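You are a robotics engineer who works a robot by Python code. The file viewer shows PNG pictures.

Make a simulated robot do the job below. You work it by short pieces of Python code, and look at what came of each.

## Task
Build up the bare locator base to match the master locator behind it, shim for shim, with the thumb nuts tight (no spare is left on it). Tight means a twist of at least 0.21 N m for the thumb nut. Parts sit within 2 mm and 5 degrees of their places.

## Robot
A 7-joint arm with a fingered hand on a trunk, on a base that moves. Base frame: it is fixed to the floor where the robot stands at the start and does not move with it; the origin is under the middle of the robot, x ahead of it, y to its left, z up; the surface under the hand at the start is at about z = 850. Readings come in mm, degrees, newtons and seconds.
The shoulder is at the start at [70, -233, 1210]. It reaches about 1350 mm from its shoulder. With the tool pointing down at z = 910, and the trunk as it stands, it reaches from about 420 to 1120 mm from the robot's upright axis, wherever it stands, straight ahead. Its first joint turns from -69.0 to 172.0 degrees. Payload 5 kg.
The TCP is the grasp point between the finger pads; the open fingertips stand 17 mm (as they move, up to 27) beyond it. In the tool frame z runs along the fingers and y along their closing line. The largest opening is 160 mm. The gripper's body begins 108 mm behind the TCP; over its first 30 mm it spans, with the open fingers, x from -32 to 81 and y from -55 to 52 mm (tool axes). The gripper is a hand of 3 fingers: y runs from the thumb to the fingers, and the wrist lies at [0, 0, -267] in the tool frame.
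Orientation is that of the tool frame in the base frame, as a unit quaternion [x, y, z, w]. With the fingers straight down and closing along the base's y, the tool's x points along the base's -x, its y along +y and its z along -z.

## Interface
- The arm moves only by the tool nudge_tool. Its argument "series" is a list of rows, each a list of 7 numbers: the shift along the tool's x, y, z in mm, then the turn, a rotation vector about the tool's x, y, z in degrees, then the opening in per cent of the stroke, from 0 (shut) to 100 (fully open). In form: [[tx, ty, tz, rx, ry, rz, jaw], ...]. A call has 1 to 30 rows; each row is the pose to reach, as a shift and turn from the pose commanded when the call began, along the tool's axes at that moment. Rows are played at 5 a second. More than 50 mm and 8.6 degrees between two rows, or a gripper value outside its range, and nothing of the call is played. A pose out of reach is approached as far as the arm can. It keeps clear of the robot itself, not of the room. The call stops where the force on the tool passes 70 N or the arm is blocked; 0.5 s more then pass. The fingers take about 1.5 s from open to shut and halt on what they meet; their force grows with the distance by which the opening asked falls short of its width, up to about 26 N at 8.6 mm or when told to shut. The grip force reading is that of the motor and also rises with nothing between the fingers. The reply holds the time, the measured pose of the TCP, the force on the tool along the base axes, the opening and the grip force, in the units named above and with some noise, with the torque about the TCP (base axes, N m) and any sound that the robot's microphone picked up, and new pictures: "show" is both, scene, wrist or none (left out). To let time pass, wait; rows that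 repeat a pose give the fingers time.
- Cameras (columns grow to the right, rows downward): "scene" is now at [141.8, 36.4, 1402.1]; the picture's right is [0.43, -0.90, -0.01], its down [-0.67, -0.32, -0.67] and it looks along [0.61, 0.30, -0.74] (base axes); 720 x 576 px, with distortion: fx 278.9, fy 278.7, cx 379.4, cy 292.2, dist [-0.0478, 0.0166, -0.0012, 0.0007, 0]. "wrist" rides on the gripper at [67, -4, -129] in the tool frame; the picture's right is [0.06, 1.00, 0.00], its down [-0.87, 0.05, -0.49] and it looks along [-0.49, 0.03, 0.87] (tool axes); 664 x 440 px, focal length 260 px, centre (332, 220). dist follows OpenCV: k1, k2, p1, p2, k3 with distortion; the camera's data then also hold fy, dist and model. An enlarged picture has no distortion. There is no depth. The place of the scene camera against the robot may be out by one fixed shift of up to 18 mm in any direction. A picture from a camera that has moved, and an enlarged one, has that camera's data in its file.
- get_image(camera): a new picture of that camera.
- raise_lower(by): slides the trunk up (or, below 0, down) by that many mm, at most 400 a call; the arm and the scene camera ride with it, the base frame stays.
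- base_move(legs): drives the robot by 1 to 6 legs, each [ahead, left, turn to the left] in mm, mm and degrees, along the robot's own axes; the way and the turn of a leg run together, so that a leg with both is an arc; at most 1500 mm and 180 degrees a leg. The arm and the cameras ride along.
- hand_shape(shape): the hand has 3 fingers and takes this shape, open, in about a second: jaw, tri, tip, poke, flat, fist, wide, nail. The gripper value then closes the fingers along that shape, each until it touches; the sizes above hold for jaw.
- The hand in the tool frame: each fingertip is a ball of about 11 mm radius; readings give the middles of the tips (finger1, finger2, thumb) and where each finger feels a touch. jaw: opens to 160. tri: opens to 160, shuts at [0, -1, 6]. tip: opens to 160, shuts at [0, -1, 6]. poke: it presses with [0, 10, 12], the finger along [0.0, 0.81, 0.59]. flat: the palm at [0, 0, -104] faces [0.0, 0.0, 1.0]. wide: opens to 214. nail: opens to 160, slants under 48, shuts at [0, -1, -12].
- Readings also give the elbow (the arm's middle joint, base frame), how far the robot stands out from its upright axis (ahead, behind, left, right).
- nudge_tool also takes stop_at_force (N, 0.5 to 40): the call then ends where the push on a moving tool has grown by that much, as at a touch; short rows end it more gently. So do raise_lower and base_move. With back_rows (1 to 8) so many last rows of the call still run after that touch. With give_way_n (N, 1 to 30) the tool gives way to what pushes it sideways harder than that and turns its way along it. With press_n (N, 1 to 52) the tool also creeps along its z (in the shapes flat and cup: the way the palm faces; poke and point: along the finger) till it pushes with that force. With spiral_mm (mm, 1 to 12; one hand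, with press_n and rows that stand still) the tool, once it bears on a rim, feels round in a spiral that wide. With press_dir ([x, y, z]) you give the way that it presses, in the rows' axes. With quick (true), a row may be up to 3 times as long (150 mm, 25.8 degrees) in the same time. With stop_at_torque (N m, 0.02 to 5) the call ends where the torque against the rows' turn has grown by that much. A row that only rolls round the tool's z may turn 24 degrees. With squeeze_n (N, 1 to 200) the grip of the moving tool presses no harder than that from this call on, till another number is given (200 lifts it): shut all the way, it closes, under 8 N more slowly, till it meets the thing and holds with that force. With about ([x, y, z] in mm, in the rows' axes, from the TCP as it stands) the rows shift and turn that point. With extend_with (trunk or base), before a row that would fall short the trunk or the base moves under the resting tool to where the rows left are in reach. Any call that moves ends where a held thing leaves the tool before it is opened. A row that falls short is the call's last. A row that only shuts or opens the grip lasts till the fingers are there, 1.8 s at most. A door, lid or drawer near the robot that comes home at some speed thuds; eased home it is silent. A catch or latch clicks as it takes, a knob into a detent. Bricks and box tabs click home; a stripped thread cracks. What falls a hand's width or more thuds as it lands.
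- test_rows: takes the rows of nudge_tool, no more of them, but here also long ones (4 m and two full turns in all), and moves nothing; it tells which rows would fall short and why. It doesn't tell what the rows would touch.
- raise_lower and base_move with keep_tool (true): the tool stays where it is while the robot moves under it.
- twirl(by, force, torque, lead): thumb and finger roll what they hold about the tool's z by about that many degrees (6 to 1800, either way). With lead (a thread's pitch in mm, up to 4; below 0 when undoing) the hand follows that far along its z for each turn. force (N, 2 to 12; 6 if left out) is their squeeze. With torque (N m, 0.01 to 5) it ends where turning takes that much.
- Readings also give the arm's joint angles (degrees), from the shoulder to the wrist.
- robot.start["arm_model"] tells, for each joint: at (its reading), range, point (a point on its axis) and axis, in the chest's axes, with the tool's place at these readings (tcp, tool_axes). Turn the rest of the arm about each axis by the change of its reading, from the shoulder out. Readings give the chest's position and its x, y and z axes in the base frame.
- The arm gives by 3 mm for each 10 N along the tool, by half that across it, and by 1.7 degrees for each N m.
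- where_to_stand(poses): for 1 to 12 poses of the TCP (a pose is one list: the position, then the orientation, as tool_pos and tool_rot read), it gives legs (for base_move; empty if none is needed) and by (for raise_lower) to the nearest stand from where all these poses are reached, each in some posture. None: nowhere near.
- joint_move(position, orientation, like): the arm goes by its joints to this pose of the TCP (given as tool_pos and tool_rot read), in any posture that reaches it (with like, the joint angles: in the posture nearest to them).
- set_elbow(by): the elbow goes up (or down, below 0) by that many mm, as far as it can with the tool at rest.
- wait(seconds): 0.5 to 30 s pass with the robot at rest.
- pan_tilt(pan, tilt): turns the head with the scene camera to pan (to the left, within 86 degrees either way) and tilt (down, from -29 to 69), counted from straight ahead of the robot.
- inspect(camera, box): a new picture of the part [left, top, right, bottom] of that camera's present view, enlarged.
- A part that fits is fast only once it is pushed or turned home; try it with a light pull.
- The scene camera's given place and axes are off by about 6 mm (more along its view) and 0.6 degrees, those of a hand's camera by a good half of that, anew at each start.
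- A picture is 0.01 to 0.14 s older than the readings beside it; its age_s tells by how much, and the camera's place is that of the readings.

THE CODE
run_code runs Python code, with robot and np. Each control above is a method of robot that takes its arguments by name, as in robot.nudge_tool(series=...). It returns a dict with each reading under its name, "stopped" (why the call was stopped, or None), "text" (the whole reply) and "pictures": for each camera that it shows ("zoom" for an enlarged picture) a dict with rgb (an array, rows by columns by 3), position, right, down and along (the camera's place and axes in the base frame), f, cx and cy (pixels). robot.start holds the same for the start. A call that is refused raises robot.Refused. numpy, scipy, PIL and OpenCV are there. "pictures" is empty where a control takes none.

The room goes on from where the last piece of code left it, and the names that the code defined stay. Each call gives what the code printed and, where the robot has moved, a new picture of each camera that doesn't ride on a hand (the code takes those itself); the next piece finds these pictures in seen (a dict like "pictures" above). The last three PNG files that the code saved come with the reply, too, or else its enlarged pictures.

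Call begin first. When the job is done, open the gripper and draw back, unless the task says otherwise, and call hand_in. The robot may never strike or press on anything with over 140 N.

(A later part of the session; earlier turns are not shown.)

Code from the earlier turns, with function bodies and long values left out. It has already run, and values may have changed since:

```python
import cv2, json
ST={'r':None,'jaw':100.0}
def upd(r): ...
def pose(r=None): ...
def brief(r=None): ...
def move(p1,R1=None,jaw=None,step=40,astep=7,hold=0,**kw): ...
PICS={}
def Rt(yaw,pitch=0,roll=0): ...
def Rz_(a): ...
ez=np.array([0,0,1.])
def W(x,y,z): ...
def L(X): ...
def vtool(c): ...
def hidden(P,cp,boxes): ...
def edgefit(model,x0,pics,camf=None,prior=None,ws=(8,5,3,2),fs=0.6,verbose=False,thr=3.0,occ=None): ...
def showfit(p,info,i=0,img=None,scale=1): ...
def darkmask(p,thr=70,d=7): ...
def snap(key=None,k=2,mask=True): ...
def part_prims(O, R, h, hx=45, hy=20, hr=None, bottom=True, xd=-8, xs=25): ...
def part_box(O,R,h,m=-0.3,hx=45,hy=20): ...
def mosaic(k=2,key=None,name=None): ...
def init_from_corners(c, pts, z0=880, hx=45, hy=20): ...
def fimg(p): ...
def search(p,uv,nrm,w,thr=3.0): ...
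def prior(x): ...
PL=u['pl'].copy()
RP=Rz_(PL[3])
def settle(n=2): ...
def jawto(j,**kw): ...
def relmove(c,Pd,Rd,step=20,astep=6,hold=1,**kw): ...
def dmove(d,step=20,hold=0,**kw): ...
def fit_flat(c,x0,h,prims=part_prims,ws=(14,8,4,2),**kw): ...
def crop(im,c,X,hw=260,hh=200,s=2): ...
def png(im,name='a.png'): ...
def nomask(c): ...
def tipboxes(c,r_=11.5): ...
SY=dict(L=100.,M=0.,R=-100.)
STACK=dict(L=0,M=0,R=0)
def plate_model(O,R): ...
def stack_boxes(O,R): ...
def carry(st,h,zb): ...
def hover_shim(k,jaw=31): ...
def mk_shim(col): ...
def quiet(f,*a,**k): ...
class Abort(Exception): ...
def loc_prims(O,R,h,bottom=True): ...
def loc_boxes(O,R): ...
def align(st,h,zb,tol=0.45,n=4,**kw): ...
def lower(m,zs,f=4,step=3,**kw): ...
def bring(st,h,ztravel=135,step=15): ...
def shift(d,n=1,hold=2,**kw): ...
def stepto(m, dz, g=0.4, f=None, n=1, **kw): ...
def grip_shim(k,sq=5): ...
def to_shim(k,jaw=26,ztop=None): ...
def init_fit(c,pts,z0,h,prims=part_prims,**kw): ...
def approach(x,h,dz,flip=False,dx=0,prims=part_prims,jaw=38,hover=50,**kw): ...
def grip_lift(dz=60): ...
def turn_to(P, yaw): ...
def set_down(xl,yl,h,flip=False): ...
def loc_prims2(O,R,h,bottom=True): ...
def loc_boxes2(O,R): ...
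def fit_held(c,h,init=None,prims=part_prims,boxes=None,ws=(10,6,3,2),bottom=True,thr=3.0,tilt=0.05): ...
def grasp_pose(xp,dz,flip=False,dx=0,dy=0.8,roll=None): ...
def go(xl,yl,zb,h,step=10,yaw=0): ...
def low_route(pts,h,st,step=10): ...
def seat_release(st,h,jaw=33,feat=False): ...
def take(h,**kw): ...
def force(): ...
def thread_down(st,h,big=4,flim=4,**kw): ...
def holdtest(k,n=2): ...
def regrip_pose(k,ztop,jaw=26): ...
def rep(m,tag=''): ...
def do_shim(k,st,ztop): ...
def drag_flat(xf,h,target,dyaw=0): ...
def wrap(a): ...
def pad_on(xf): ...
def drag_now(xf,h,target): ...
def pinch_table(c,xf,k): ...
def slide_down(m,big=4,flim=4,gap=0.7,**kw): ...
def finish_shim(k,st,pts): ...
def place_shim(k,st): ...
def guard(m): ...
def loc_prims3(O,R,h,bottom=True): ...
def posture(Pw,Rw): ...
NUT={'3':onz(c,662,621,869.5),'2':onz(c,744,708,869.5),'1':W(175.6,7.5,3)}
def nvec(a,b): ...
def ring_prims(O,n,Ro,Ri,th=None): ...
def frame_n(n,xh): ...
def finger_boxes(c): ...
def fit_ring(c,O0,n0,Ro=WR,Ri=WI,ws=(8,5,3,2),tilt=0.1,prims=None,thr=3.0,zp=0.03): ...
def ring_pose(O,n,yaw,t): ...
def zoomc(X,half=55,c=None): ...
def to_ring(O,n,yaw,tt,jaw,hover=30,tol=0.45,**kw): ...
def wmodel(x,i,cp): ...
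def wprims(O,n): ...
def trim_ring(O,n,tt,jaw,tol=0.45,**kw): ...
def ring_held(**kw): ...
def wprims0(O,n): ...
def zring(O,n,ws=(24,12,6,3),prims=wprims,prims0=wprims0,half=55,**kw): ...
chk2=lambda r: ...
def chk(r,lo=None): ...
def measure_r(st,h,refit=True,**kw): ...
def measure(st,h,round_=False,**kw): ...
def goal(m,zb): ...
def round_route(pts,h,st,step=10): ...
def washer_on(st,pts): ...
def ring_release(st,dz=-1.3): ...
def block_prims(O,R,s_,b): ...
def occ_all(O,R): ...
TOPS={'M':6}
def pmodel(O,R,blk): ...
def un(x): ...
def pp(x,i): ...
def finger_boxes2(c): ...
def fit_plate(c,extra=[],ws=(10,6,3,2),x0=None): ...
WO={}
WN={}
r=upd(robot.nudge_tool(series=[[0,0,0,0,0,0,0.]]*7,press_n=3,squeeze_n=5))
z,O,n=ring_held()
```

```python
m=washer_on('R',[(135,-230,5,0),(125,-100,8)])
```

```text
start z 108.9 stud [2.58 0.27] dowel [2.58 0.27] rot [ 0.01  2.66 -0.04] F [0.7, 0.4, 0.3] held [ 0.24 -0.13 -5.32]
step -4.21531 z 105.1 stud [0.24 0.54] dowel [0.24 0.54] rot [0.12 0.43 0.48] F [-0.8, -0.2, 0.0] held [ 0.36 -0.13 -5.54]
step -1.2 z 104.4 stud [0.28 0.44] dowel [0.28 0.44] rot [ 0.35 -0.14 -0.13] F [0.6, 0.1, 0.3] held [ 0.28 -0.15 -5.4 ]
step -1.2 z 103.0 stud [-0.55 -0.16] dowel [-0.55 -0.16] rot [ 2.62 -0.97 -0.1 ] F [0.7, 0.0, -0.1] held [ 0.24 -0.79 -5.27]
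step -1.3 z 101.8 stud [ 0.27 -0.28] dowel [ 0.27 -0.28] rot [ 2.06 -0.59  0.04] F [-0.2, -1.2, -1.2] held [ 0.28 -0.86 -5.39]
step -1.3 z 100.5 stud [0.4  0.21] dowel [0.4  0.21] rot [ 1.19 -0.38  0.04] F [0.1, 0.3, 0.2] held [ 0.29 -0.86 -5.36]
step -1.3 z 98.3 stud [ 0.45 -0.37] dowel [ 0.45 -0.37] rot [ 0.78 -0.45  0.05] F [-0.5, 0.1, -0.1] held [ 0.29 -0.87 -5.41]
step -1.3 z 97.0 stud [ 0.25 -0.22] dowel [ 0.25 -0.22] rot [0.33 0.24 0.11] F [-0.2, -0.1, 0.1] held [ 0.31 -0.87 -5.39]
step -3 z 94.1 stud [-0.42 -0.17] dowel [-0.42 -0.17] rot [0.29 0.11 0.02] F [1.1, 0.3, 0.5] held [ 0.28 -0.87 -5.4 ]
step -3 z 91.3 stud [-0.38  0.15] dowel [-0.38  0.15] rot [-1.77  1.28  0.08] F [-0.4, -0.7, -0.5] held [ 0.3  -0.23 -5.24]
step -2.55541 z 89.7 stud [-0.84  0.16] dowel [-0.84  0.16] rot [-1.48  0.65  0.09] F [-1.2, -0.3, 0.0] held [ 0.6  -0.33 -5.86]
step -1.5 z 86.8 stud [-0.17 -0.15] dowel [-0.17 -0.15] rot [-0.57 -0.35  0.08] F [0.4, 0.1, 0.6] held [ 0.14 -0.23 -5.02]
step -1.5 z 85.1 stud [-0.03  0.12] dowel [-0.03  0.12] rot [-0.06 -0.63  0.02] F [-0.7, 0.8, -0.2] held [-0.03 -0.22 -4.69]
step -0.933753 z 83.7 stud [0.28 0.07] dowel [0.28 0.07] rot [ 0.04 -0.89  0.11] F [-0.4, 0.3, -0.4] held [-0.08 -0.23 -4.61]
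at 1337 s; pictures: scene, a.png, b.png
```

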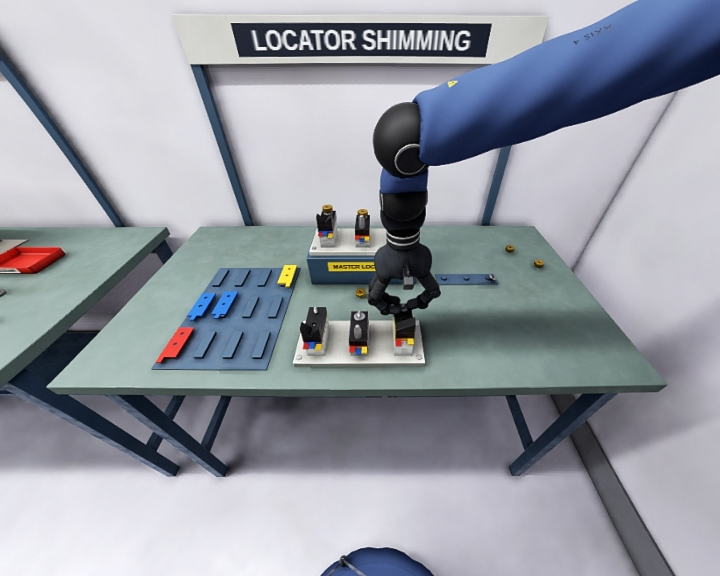

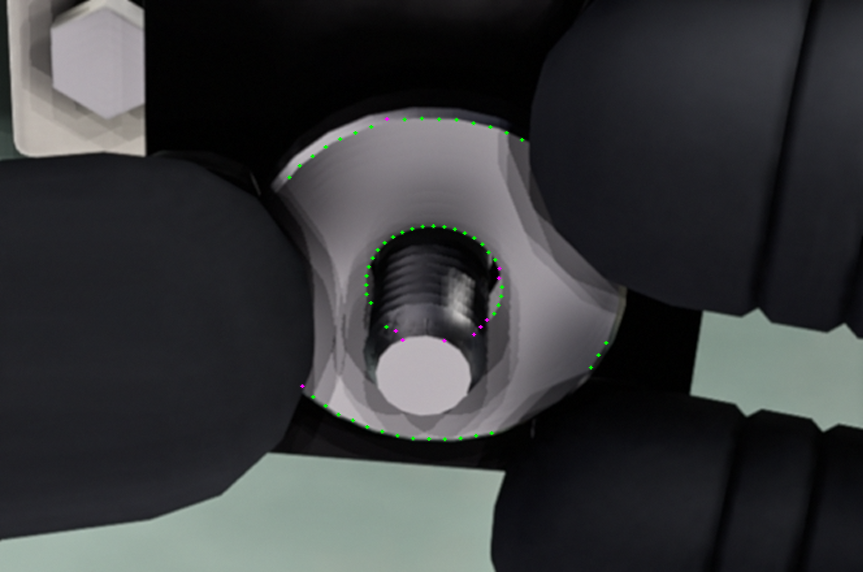

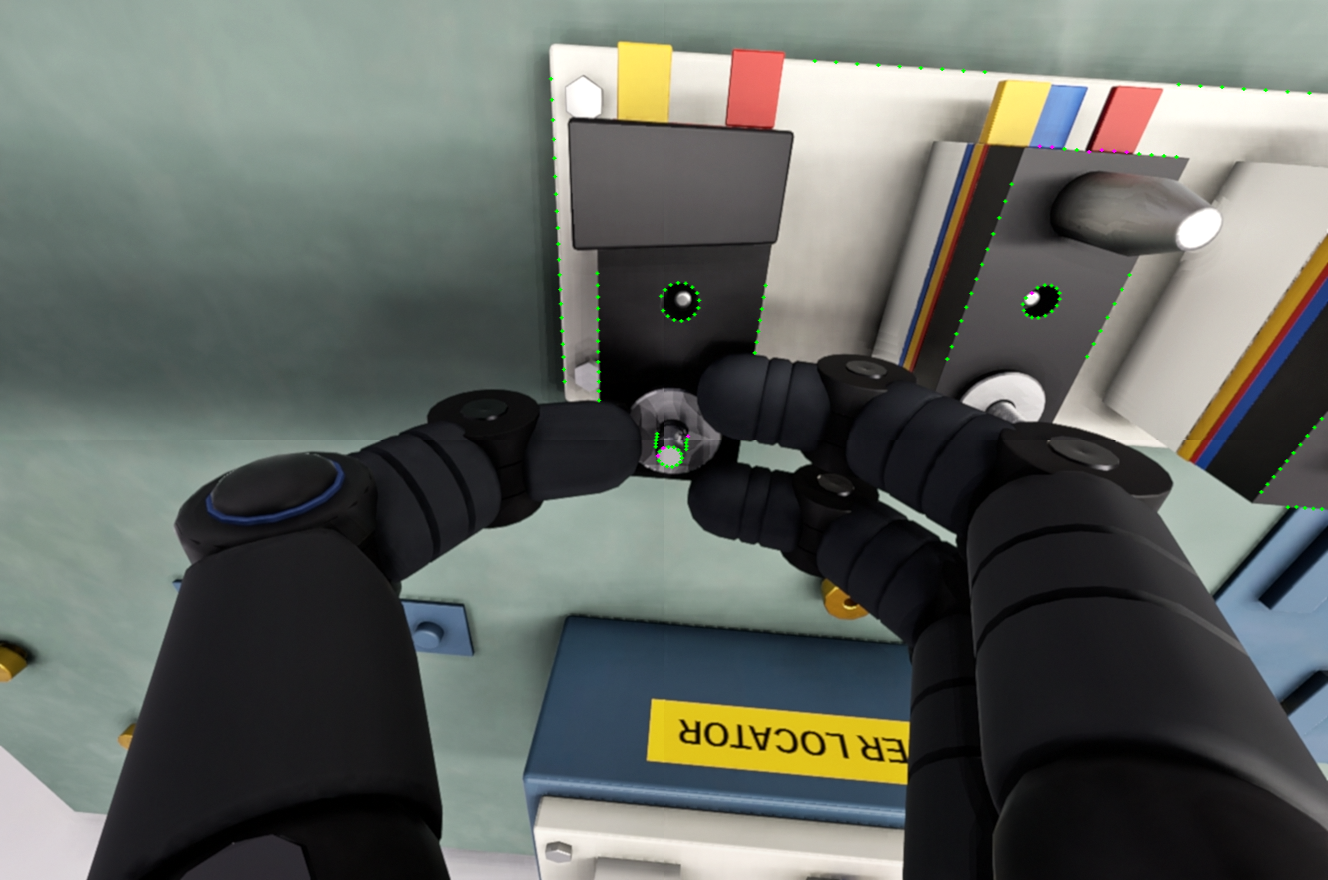

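```python
ring_release('R',-0.8);TOPS['R']=6;brief()
z=zoomc(W(25,0,62),40);png(z['rgb'],'b.png')
```

```text
ring [  27.35 -101.04   82.81] tilt [6.8  1.43] | in tool [-1.32  1.21 30.21] [-8.82 -1.89] med [0.49] n [63] inl 36
washer on plate [  28.05 -100.36   81.97] block top 82
t=1341 pos [453.8  49.2 979. ] yaw 10.7 z-axis [0.047, -0.05, -0.998] F [0.7, -0.5, 0.2] open 28.3 gf 0.1 stop None
at 1341 s; pictures: scene, a.png, b.png
```

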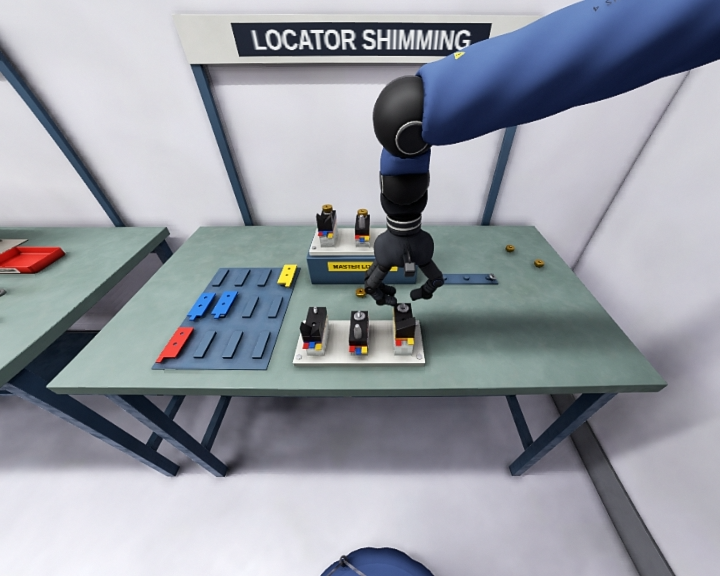

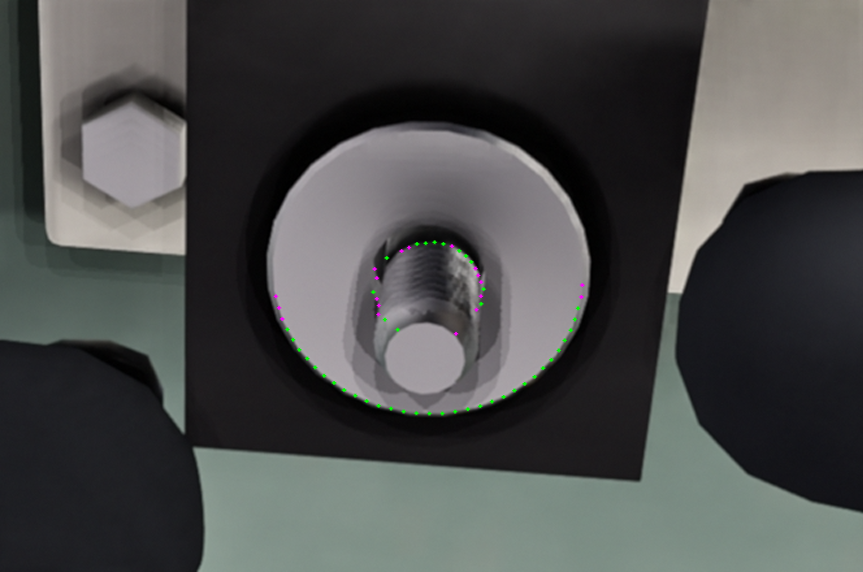

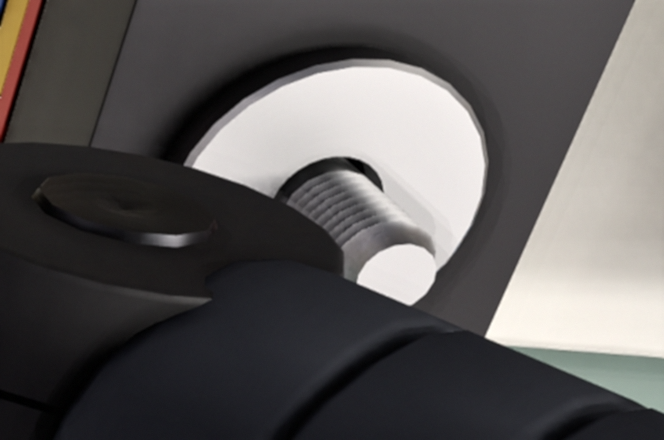

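```python
O,n=WO['3'].copy(),WN['3'].copy();O[2]=W(0,0,-2.5)[2];nl=RP.T@n;YW=np.degrees(np.arctan2(-nl[1],-nl[0]));print(YW)
n2=n+ez*0.34;n2/=np.linalg.norm(n2);print(np.degrees(np.arccos(n2[2])))
Pd,Rd=ring_pose(O,n2,YW,[0,1,40])
shift([0,0,30],n=2,hold=0);move(W(130,-300,140),Rt(PL[3]+20),jaw=23,step=30)
move(W(240,-410,70),Rt(PL[3]+YW),step=25)
move(Pd,Rd,step=15,astep=5,hold=3,stop_at_force=8);brief();print(ST['r']['joint angles'])
z,O,n=zring(O,n,half=45,tilt=0.5);png(ST['im'],'a.png');c=snap();png(c['rgb'],'b.png')
```

```text
81.61096667605202
22.912574267915183
t=1349 pos [ 729.5 -224.6  902.3] yaw 92.1 z-axis [-0.012, 0.385, -0.923] F [0.7, -0.5, -0.2] open 34.6 gf 0.0 stop None
[112.3, 52.0, -121.5, 89.6, -58.9, 28.9, -40.4]
ring [ 244.95 -403.66   -1.28] tilt [ -2.89 -32.93] | in tool [ 0.41  0.69 40.46] [10.33 -2.34] med [0.38] n [110] inl 74
at 1349 s; pictures: scene, a.png, b.png
```

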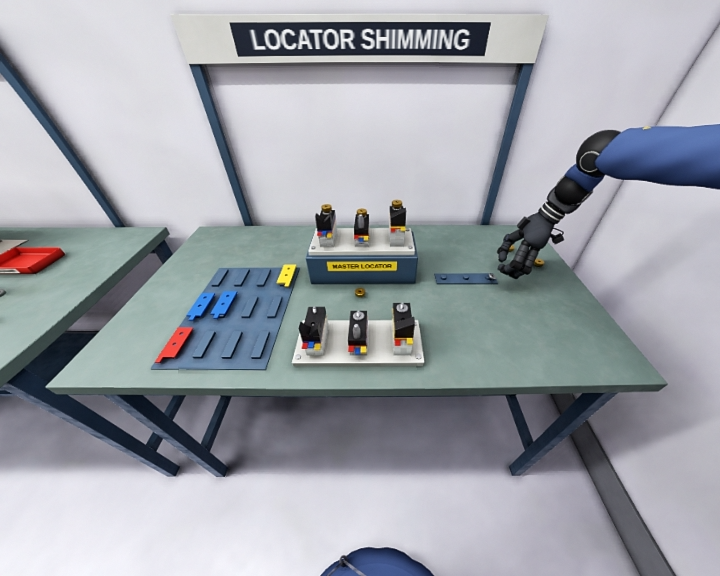

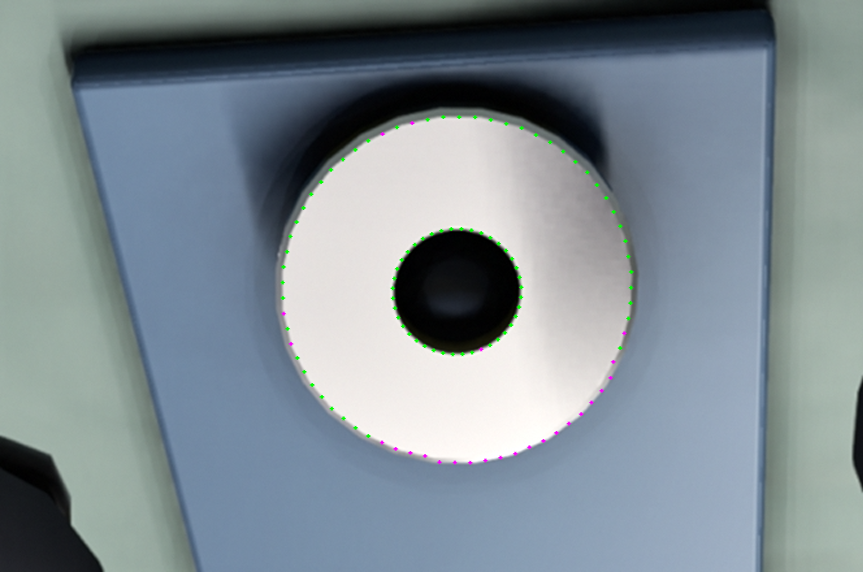

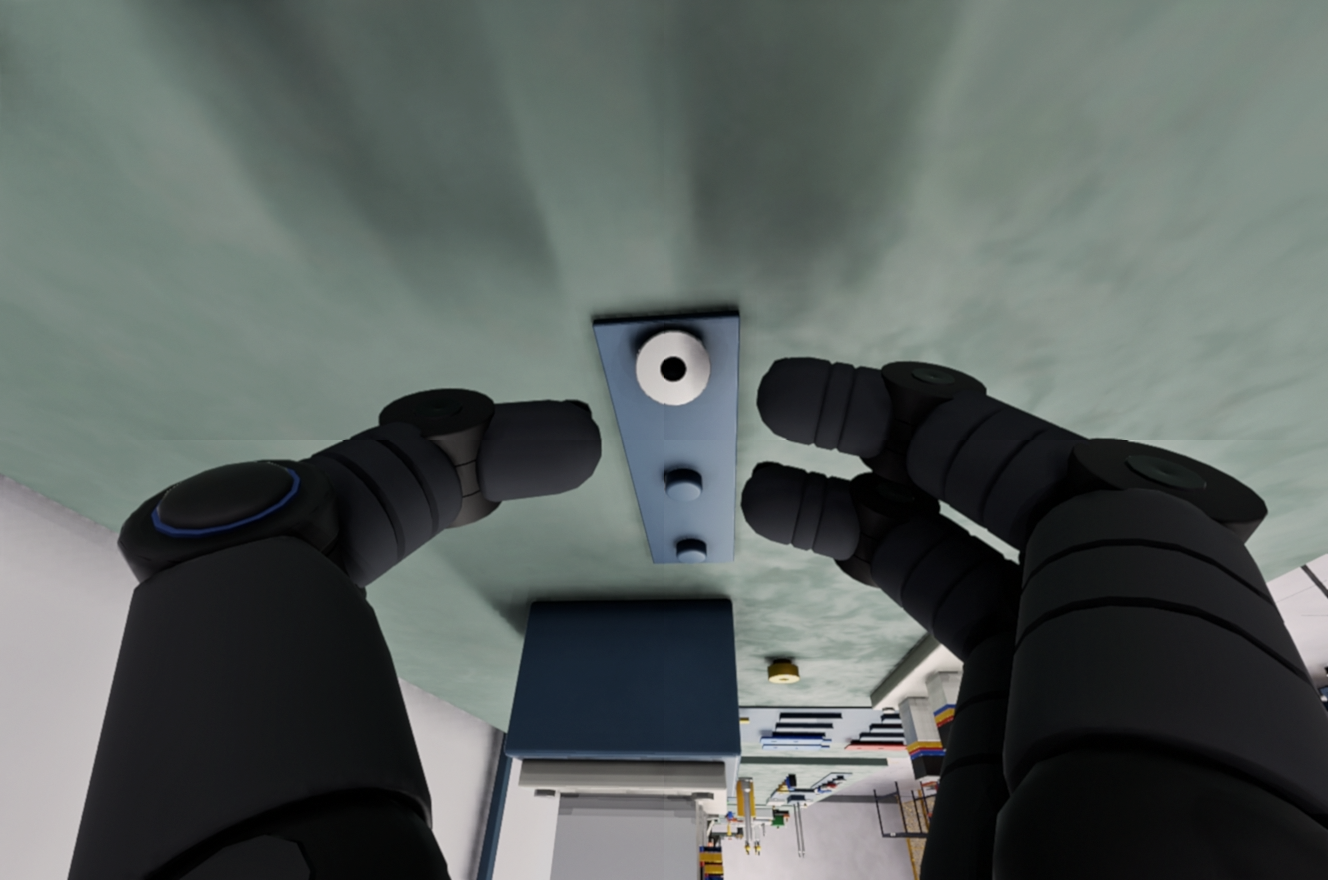

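```python
zn=zoomc(NUT['1']-[0,0,9],40);PICS['nutside']=zn;png(cv2.resize(zn['rgb'][::-1,::-1],None,fx=1.5,fy=1.5,interpolation=cv2.INTER_CUBIC),'b.png')
n=WN['3'].copy();ST['jaw']=21
def zring_fix(O,n):
    z=zoomc(O,55);O,n,info=quiet(fit_ring,z,O,n,ws=(24,12,6,3,3),prims=wprims0,tilt=5)
    O,n,info=fit_ring(z,O,n,ws=(2,2),prims=wprims,tilt=5);ST['im']=showfit(z,info,scale=1.3);return z,O,n
z,O,n=zring_fix(O,n)
relmove(z,*ring_pose(O,n2,YW,[0,1,8]),step=6,hold=3,stop_at_force=2.5);z,O,n=zring_fix(O,n)
relmove(z,*ring_pose(O,n2,YW,[0,1,-3]),step=2,hold=3,stop_at_force=2.5);z,O,n=zring_fix(O,n)
tt=np.array([0,1,-5.6])
for it in range(4):
    P,R=vtool(z);t=R.T@(O-P)
    if ST['r']['stopped'] or (abs(t[2]-tt[2])<.45 and np.abs(t[:2]-tt[:2]).max()<0.9): break
    upd(robot.nudge_tool(series=[list(map(float,np.r_[(t-tt)*[.6,.6,.8],0,0,0,21]))]*3,stop_at_force=2.5));z,O,n=zring_fix(O,n)
brief();print(ST['r']['fingertips'],ST['r'].get('touch'));png(ST['im'],'a.png')
```

```text
ring [ 245.   -403.33   -1.65] tilt [ -4.89 -30.27] | in tool [ 0.25  0.68 40.94] [ 7.92 -0.18] med [0.1] n [107] inl 100
ring [ 244.48 -402.74   -1.73] tilt [ -4.87 -30.26] | in tool [-0.54  1.22  7.94] [ 7.93 -0.14] med [0.13] n [109] inl 103
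ring [ 245.28 -401.75   -0.59] tilt [ -4.85 -30.26] | in tool [ 0.35  2.32 -3.95] [ 7.37 -0.04] med [0.16] n [110] inl 103
ring [ 245.35 -402.6    -0.69] tilt [ -4.83 -30.29] | in tool [ 0.84  1.22 -4.91] [7.35 0.05] med [0.15] n [109] inl 104
ring [ 244.78 -401.45   -0.91] tilt [ -4.83 -30.29] | in tool [ 0.46  0.26 -5.27] [ 7.44 -0.11] med [0.15] n [110] inl 103
t=1355 pos [ 728.5 -207.   860. ] yaw 92.1 z-axis [-0.014, 0.395, -0.919] F [-0.3, -0.4, 0.7] open 34.1 gf 0.0 stop None
[[14.9, 27.0, -12.4], [-15.3, 27.2, -11.4], [-0.5, -30.1, -14.4]] [[18.5, 21.0, -1.9], None, None]
at 1355 s; pictures: scene, b.png, a.png
```

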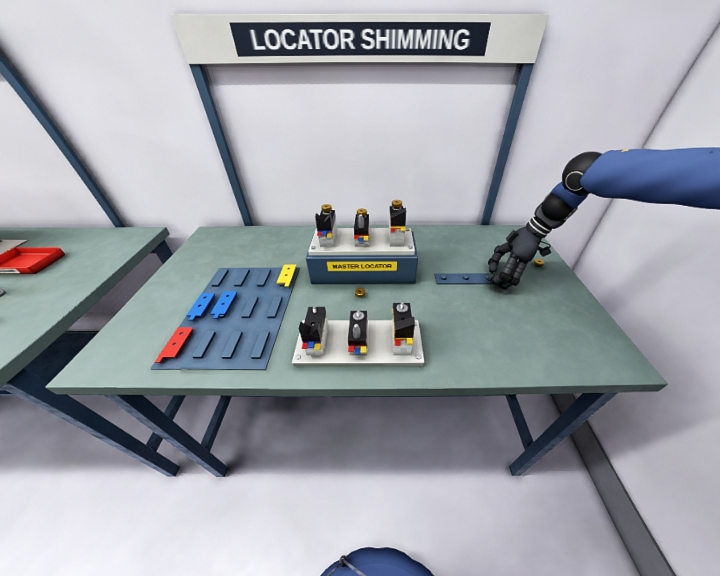

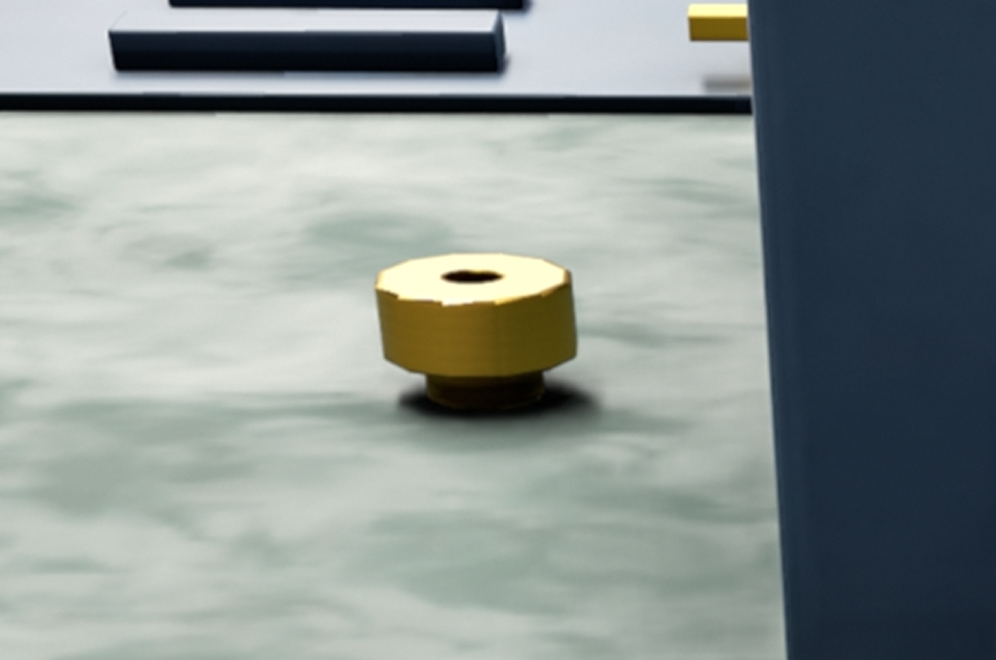

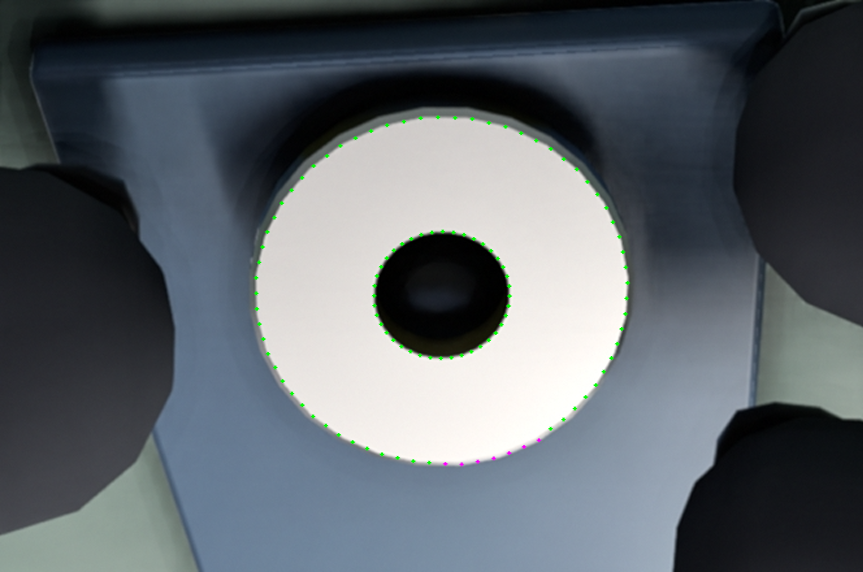

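```python
P,R=vtool(z);ST['held']=(R.T@(O-P),R.T@frame_n(n,-R[:,0]))
ST['jaw']=0
r=upd(robot.nudge_tool(series=[[0,0,0,0,0,0,0]]*7,squeeze_n=5));brief();print(r['fingertips'],r.get('touch'))
z,O,n=ring_held(tilt=2);png(ST['im'],'b.png')
if r['opening']>7:
    shift([0,-2,12],n=3,hold=2);brief();print(ST['r']['fingertips'],ST['r'].get('touch'))
    z,O,n=ring_held(tilt=1);png(ST['im'],'a.png')
```

```text
t=1357 pos [ 728.4 -206.9  859.8] yaw 92.1 z-axis [-0.014, 0.395, -0.919] F [0.4, -0.2, -0.1] open 10.9 gf 5.3 stop None
[[15.4, 15.0, -12.1], [-15.0, 14.2, -11.5], [-0.5, -20.3, -12.7]] [[9.0, 8.5, -1.6], [-9.9, 8.3, -6.1], [2.2, -12.2, -2.3]]
ring [ 244.18 -401.13   -0.74] tilt [ -3.16 -31.82] | in tool [ 0.22  0.86 -5.62] [ 8.73 -1.83] med [0.16] n [74] inl 71
t=1358 pos [ 730.1 -207.8  871.5] yaw 91.9 z-axis [-0.015, 0.393, -0.919] F [0.3, -1.0, 0.2] open 10.9 gf 4.6 stop None
[[15.4, 15.0, -12.1], [-15.0, 14.2, -11.5], [-0.5, -20.3, -12.7]] [[8.5, 7.6, -2.0], [-9.8, 7.2, -5.5], [3.6, -12.0, -1.8]]
ring [ 245.39 -405.18   11.46] tilt [ -3.26 -31.73] | in tool [ 0.27  0.85 -5.62] [ 8.6  -1.73] med [0.16] n [72] inl 71
at 1358 s; pictures: scene, b.png, a.png
```

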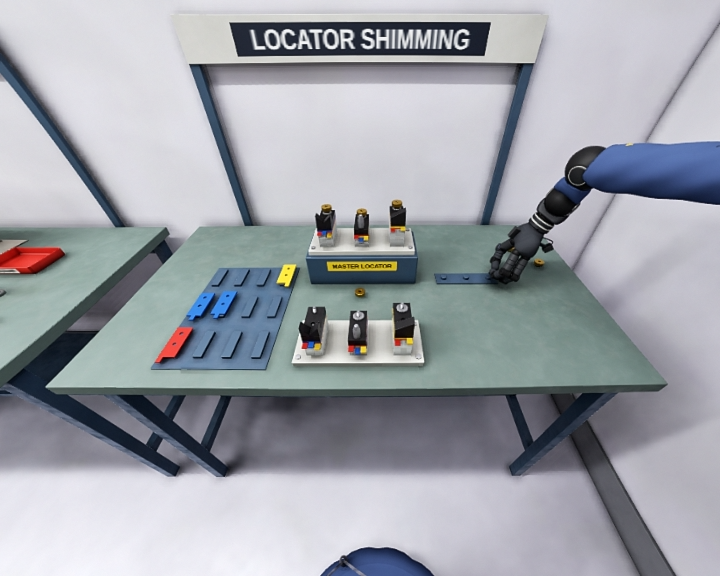

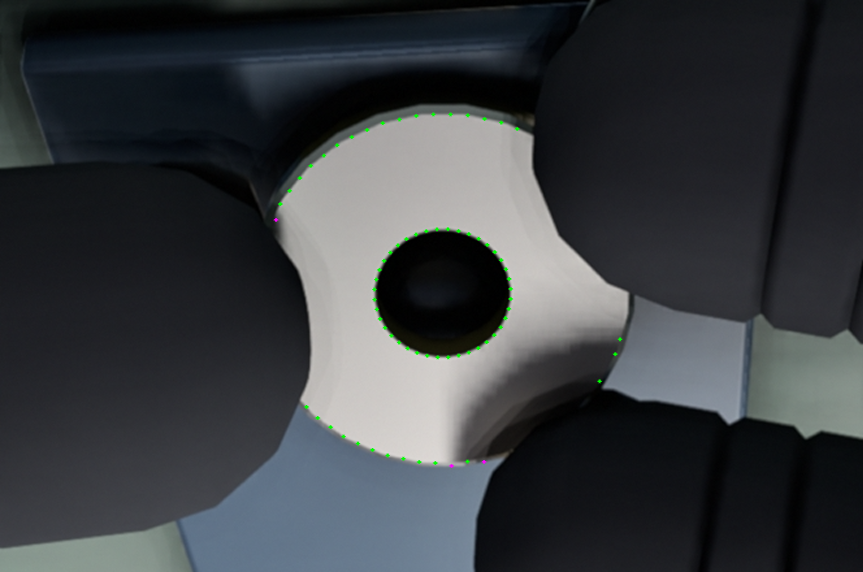

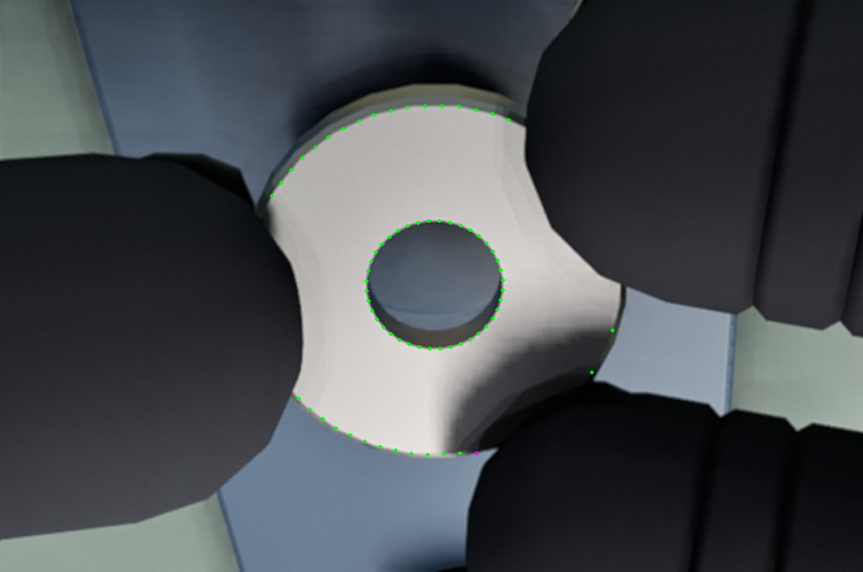

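```python
chk(move(W(235,-403,14),Rt(PL[3]+75),step=5,astep=3))
chk(move(W(180,-370,10),Rt(PL[3]+35),step=8,astep=3))
chk(move(W(160,-320,-8),Rt(PL[3]),step=6,astep=3,hold=2))
z,O,n=ring_held()
r=shift([0,0,-12],n=8,hold=1,stop_at_force=2.5);brief();print(L(pose()[0]),r.get('touch'))
def regrip_flat(O):
    shift([0,0,.5],hold=1);jawto(20);z,O,n=zring(O,ez.copy(),tilt=1.0)
    r=upd(robot.nudge_tool(series=[[0,0,0,0,0,0,20.]]*4,press_n=3));brief();print(r.get('touch'))
    ST['jaw']=0;r=upd(robot.nudge_tool(series=[[0,0,0,0,0,0,0.]]*7,press_n=3,squeeze_n=5));brief();print(r['fingertips'],r.get('touch'))
    shift([0,0,12],n=3,hold=2);brief();print(ST['r']['fingertips'],ST['r'].get('touch'))
    ST['held']=(np.array([0,.5,-5.8]),np.diag([-1.,1,-1]));z,O,n=ring_held();png(ST['im'],'a.png')
z,O,n=ring_held();regrip_flat(O)
```

```text
ring [ 162.14 -316.85   -3.02] tilt [-7.   -1.53] | in tool [ 0.13  0.91 -5.35] [ 6.81 -1.67] med [0.19] n [72] inl 71
t=1369 pos [ 629.4 -139.7  848.4] yaw 10.4 z-axis [0.004, -0.002, -1.0] F [0.7, -0.3, -0.2] open 11.2 gf 4.6 stop stopped in row 8: the force on the tool changed by as much as was asked; the commanded pose now lies on the row's line, as far along as the tool got
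[ 160.75 -318.23  -18.34] [[9.0, 7.8, -2.1], [-9.6, 7.4, -4.9], [3.1, -12.3, -2.6]]
ring [ 163.97 -317.47  -10.23] tilt [-1.71 -0.91] | in tool [ 0.09  0.94 -6.47] [ 1.55 -1.06] med [0.17] n [70] inl 66
ring [ 163.38 -317.69  -10.74] tilt [0.15 0.03] | in tool [ 0.62  0.71 -5.73] [-0.32 -0.12] med [0.2] n [108] inl 108
t=1372 pos [ 629.4 -140.   848. ] yaw 10.4 z-axis [0.006, 0.001, -1.0] F [0.2, -1.2, 2.7] open 31.8 gf 0.1 stop None
[[15.6, 20.6, -2.2], [-12.5, 20.1, -1.6], None]
t=1374 pos [ 629.6 -139.9  848.3] yaw 10.4 z-axis [0.006, -0.001, -1.0] F [0.4, 1.0, 3.0] open 11.8 gf 5.1 stop None
[[15.0, 14.8, -11.8], [-15.0, 14.9, -12.2], [0.7, -20.9, -13.0]] [[9.8, 9.6, -1.2], [-11.1, 9.1, -1.6], [2.7, -12.1, -3.9]]
t=1375 pos [ 629.2 -139.9  859. ] yaw 10.4 z-axis [0.006, -0.001, -1.0] F [-0.5, 0.3, 0.1] open 11.5 gf 4.9 stop None
[[15.3, 15.1, -10.8], [-15.0, 14.9, -12.2], [0.2, -20.0, -13.0]] [[9.5, 7.6, -2.0], [-8.7, 7.2, -2.1], [3.9, -12.8, -2.8]]
ring [ 162.28 -317.95   -0.97] tilt [-0.74 -0.91] | in tool [ 0.91  0.   -5.87] [ 0.45 -1.03] med [0.11] n [72] inl 67
at 1375 s; pictures: scene, a.png
```

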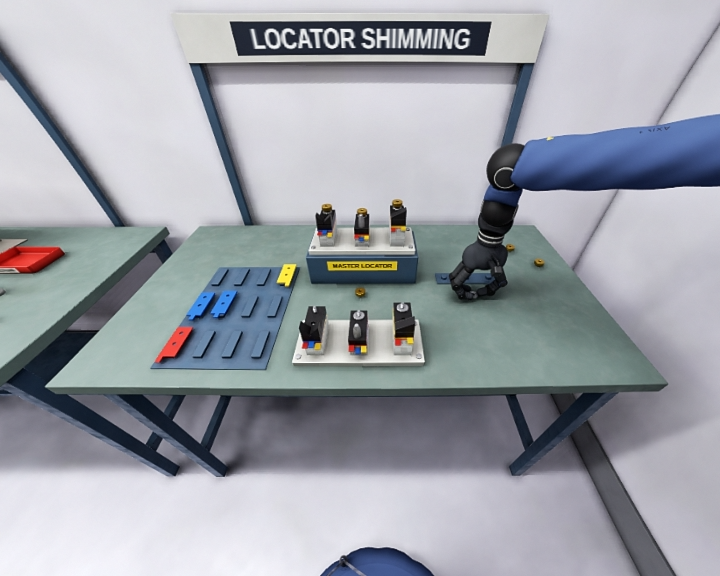

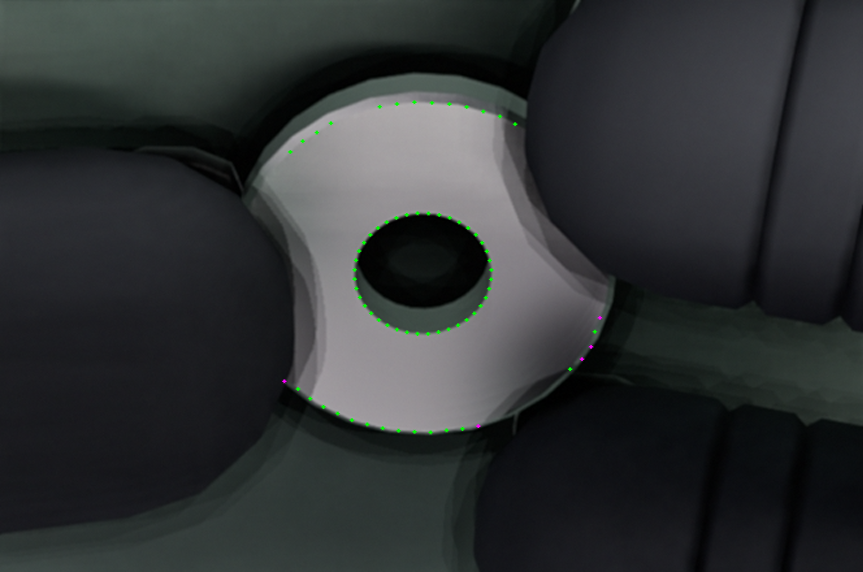

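```python
m=washer_on('L',[(135,-230,5,0),(125,-100,9),(122,100,9)])
```

```text
start z 95.8 stud [3.04 1.04] dowel [3.04 1.04] rot [ 1.54  1.73 -0.32] F [-0.1, 0.7, 0.7] held [ 0.73 -0.33 -5.71]
step -3.07312 z 93.4 stud [0.33 0.19] dowel [0.33 0.19] rot [ 0.11 -0.24 -0.26] F [0.1, 0.1, -1.1] held [ 0.7  -0.33 -5.66]
step -1.2 z 92.0 stud [-0.21 -0.19] dowel [-0.21 -0.19] rot [ 0.18 -0.15 -0.27] F [0.4, -0.5, -0.3] held [ 0.7  -0.33 -5.66]
step -1.2 z 90.8 stud [-0.03  0.94] dowel [-0.03  0.94] rot [ 0.25 -0.12  0.26] F [-0.4, 0.2, -0.7] held [ 0.7  -0.33 -5.65]
step -0.0806217 z 90.7 stud [ 0.09 -0.03] dowel [ 0.09 -0.03] rot [-0.01 -0.   -0.11] F [0.2, -0.6, -0.2] held [ 0.7  -0.33 -5.65]
step -1.3 z 89.4 stud [ 0.15 -0.04] dowel [ 0.15 -0.04] rot [ 0.04  0.02 -0.04] F [-0.1, 0.7, 0.8] held [ 0.69 -0.33 -5.64]
step -1.3 z 87.9 stud [-0.43 -0.07] dowel [-0.43 -0.07] rot [-0.04 -0.07 -0.02] F [-0.8, -0.3, -0.1] held [ 0.71 -0.3  -5.65]
step -1.3 z 86.7 stud [-0.42 -0.08] dowel [-0.42 -0.08] rot [ 0.02 -0.09 -0.03] F [-0.2, 0.6, 0.4] held [ 0.69 -0.3  -5.62]
step -1.3 z 85.5 stud [-0.29 -0.02] dowel [-0.29 -0.02] rot [ 0.   -0.08 -0.  ] F [-0.6, -0.8, 0.0] held [ 0.7  -0.3  -5.63]
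step -1.3 z 83.9 stud [-0.33  0.05] dowel [-0.33  0.05] rot [ 0.01 -0.06  0.  ] F [-0.3, -0.3, -0.9] held [ 0.7  -0.3  -5.64]
step -3 z 81.6 stud [-0.35  0.14] dowel [-0.35  0.14] rot [ 0.   -0.02  0.02] F [0.1, -0.5, -0.8] held [ 0.73 -0.3  -5.7 ]
step -3 z 78.2 stud [0.4  0.38] dowel [0.4  0.38] rot [-0.2  -0.06 -0.08] F [-0.4, 0.0, 0.0] held [ 0.74 -0.3  -5.69]
step -1.5 z 76.1 stud [0.53 0.42] dowel [0.53 0.42] rot [-0.16 -0.2  -0.04] F [-0.9, -0.5, -0.4] held [ 0.7  -0.29 -5.62]
step -1.5 z 75.2 stud [-0.34 -0.48] dowel [-0.34 -0.48] rot [-0.26 -0.29 -0.07] F [-0.5, -0.7, 0.1] held [ 0.68 -0.28 -5.62]
step -1.5 z 73.8 stud [-0.12 -0.13] dowel [-0.12 -0.13] rot [ 0.77 -2.45 -0.04] F [0.8, 0.2, 0.8] held [ 0.9  -0.1  -5.64]
step -1.5 z 71.9 stud [ 0.01 -0.17] dowel [ 0.01 -0.17] rot [ 1.06 -2.95 -0.03] F [-0.3, -0.1, 0.8] held [ 1.08 -0.26 -5.67]
at 1400 s; pictures: scene, a.png, b.png
```

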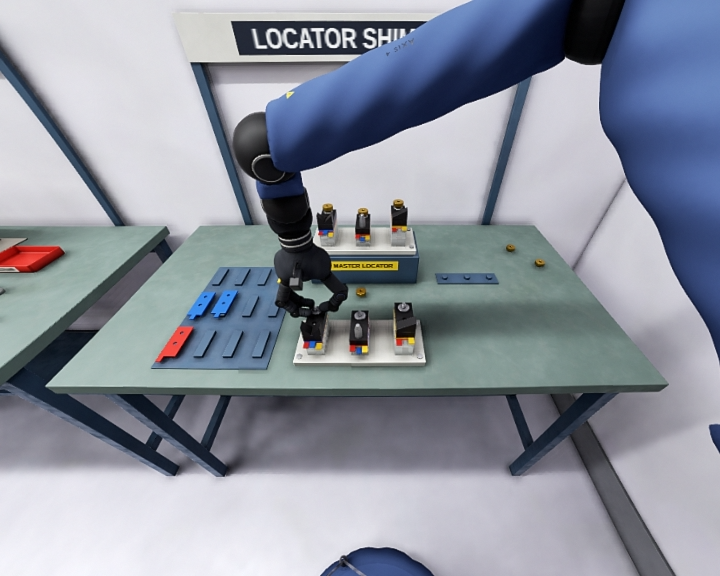

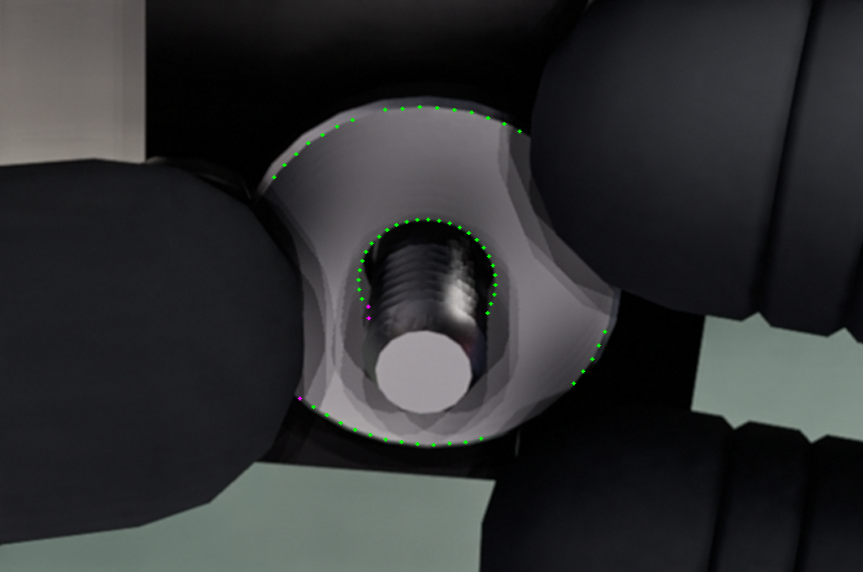

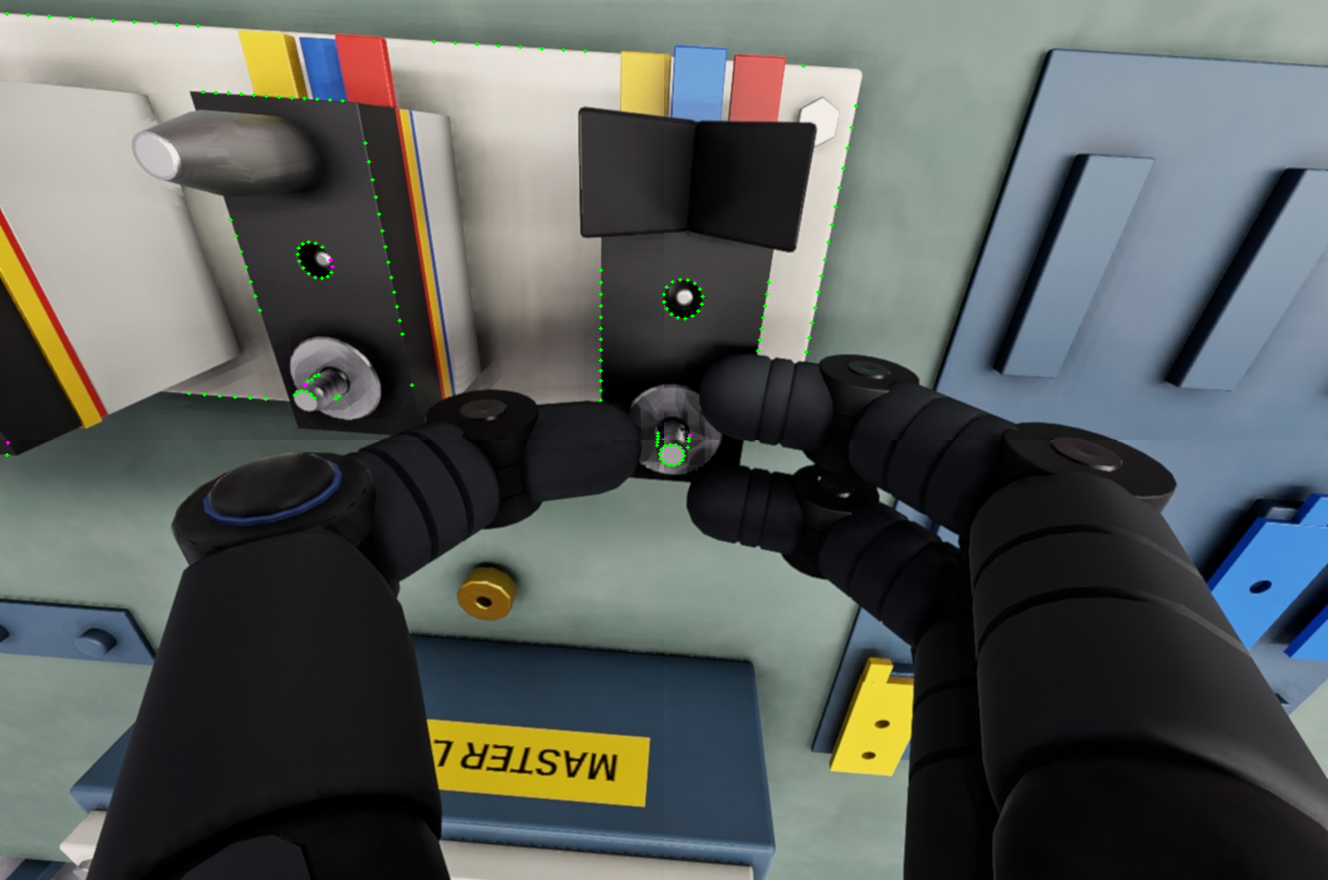

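```python
ring_release('L',-0.6);TOPS['L']=6
shift([0,0,60],n=3,hold=0);move(W(90,-100,170),Rt(PL[3]+20),jaw=60,step=30);move(W(110,-270,120),Rt(PL[3]+90),step=30)
nn=RP@nvec(0,-25);Rd=frame_n(nn,Rz_(PL[3]+90)[:,0])@np.diag([-1.,1,-1])
move(W(90,-220,45),Rd,step=20,hold=3,stop_at_force=8);brief()
c=snap();print(L(c['position']));png(c['rgb'][::-1,::-1],'c.png')
ims=[zoomc(W(25,SY[s],STACK[s]+5),28)['rgb'][::-1,::-1] for s in 'RML'];png(np.vstack(ims),'b.png')
```

```text
ring [27.5  99.62 70.92] tilt [ 5.89 -3.03] | in tool [-2.01  1.06 28.07] [-5.8  -5.89] med [0.44] n [65] inl 38
washer on plate [27.59 99.56 70.18] block top 70.0
t=1414 pos [541.8 -56.2 910.8] yaw 100.8 z-axis [-0.075, 0.415, -0.907] F [-0.6, -0.4, -0.1] open 95.5 gf 0.0 stop None
[  97.34 -331.1   130.31]
at 1414 s; pictures: scene, a.png, c.png, b.png
```

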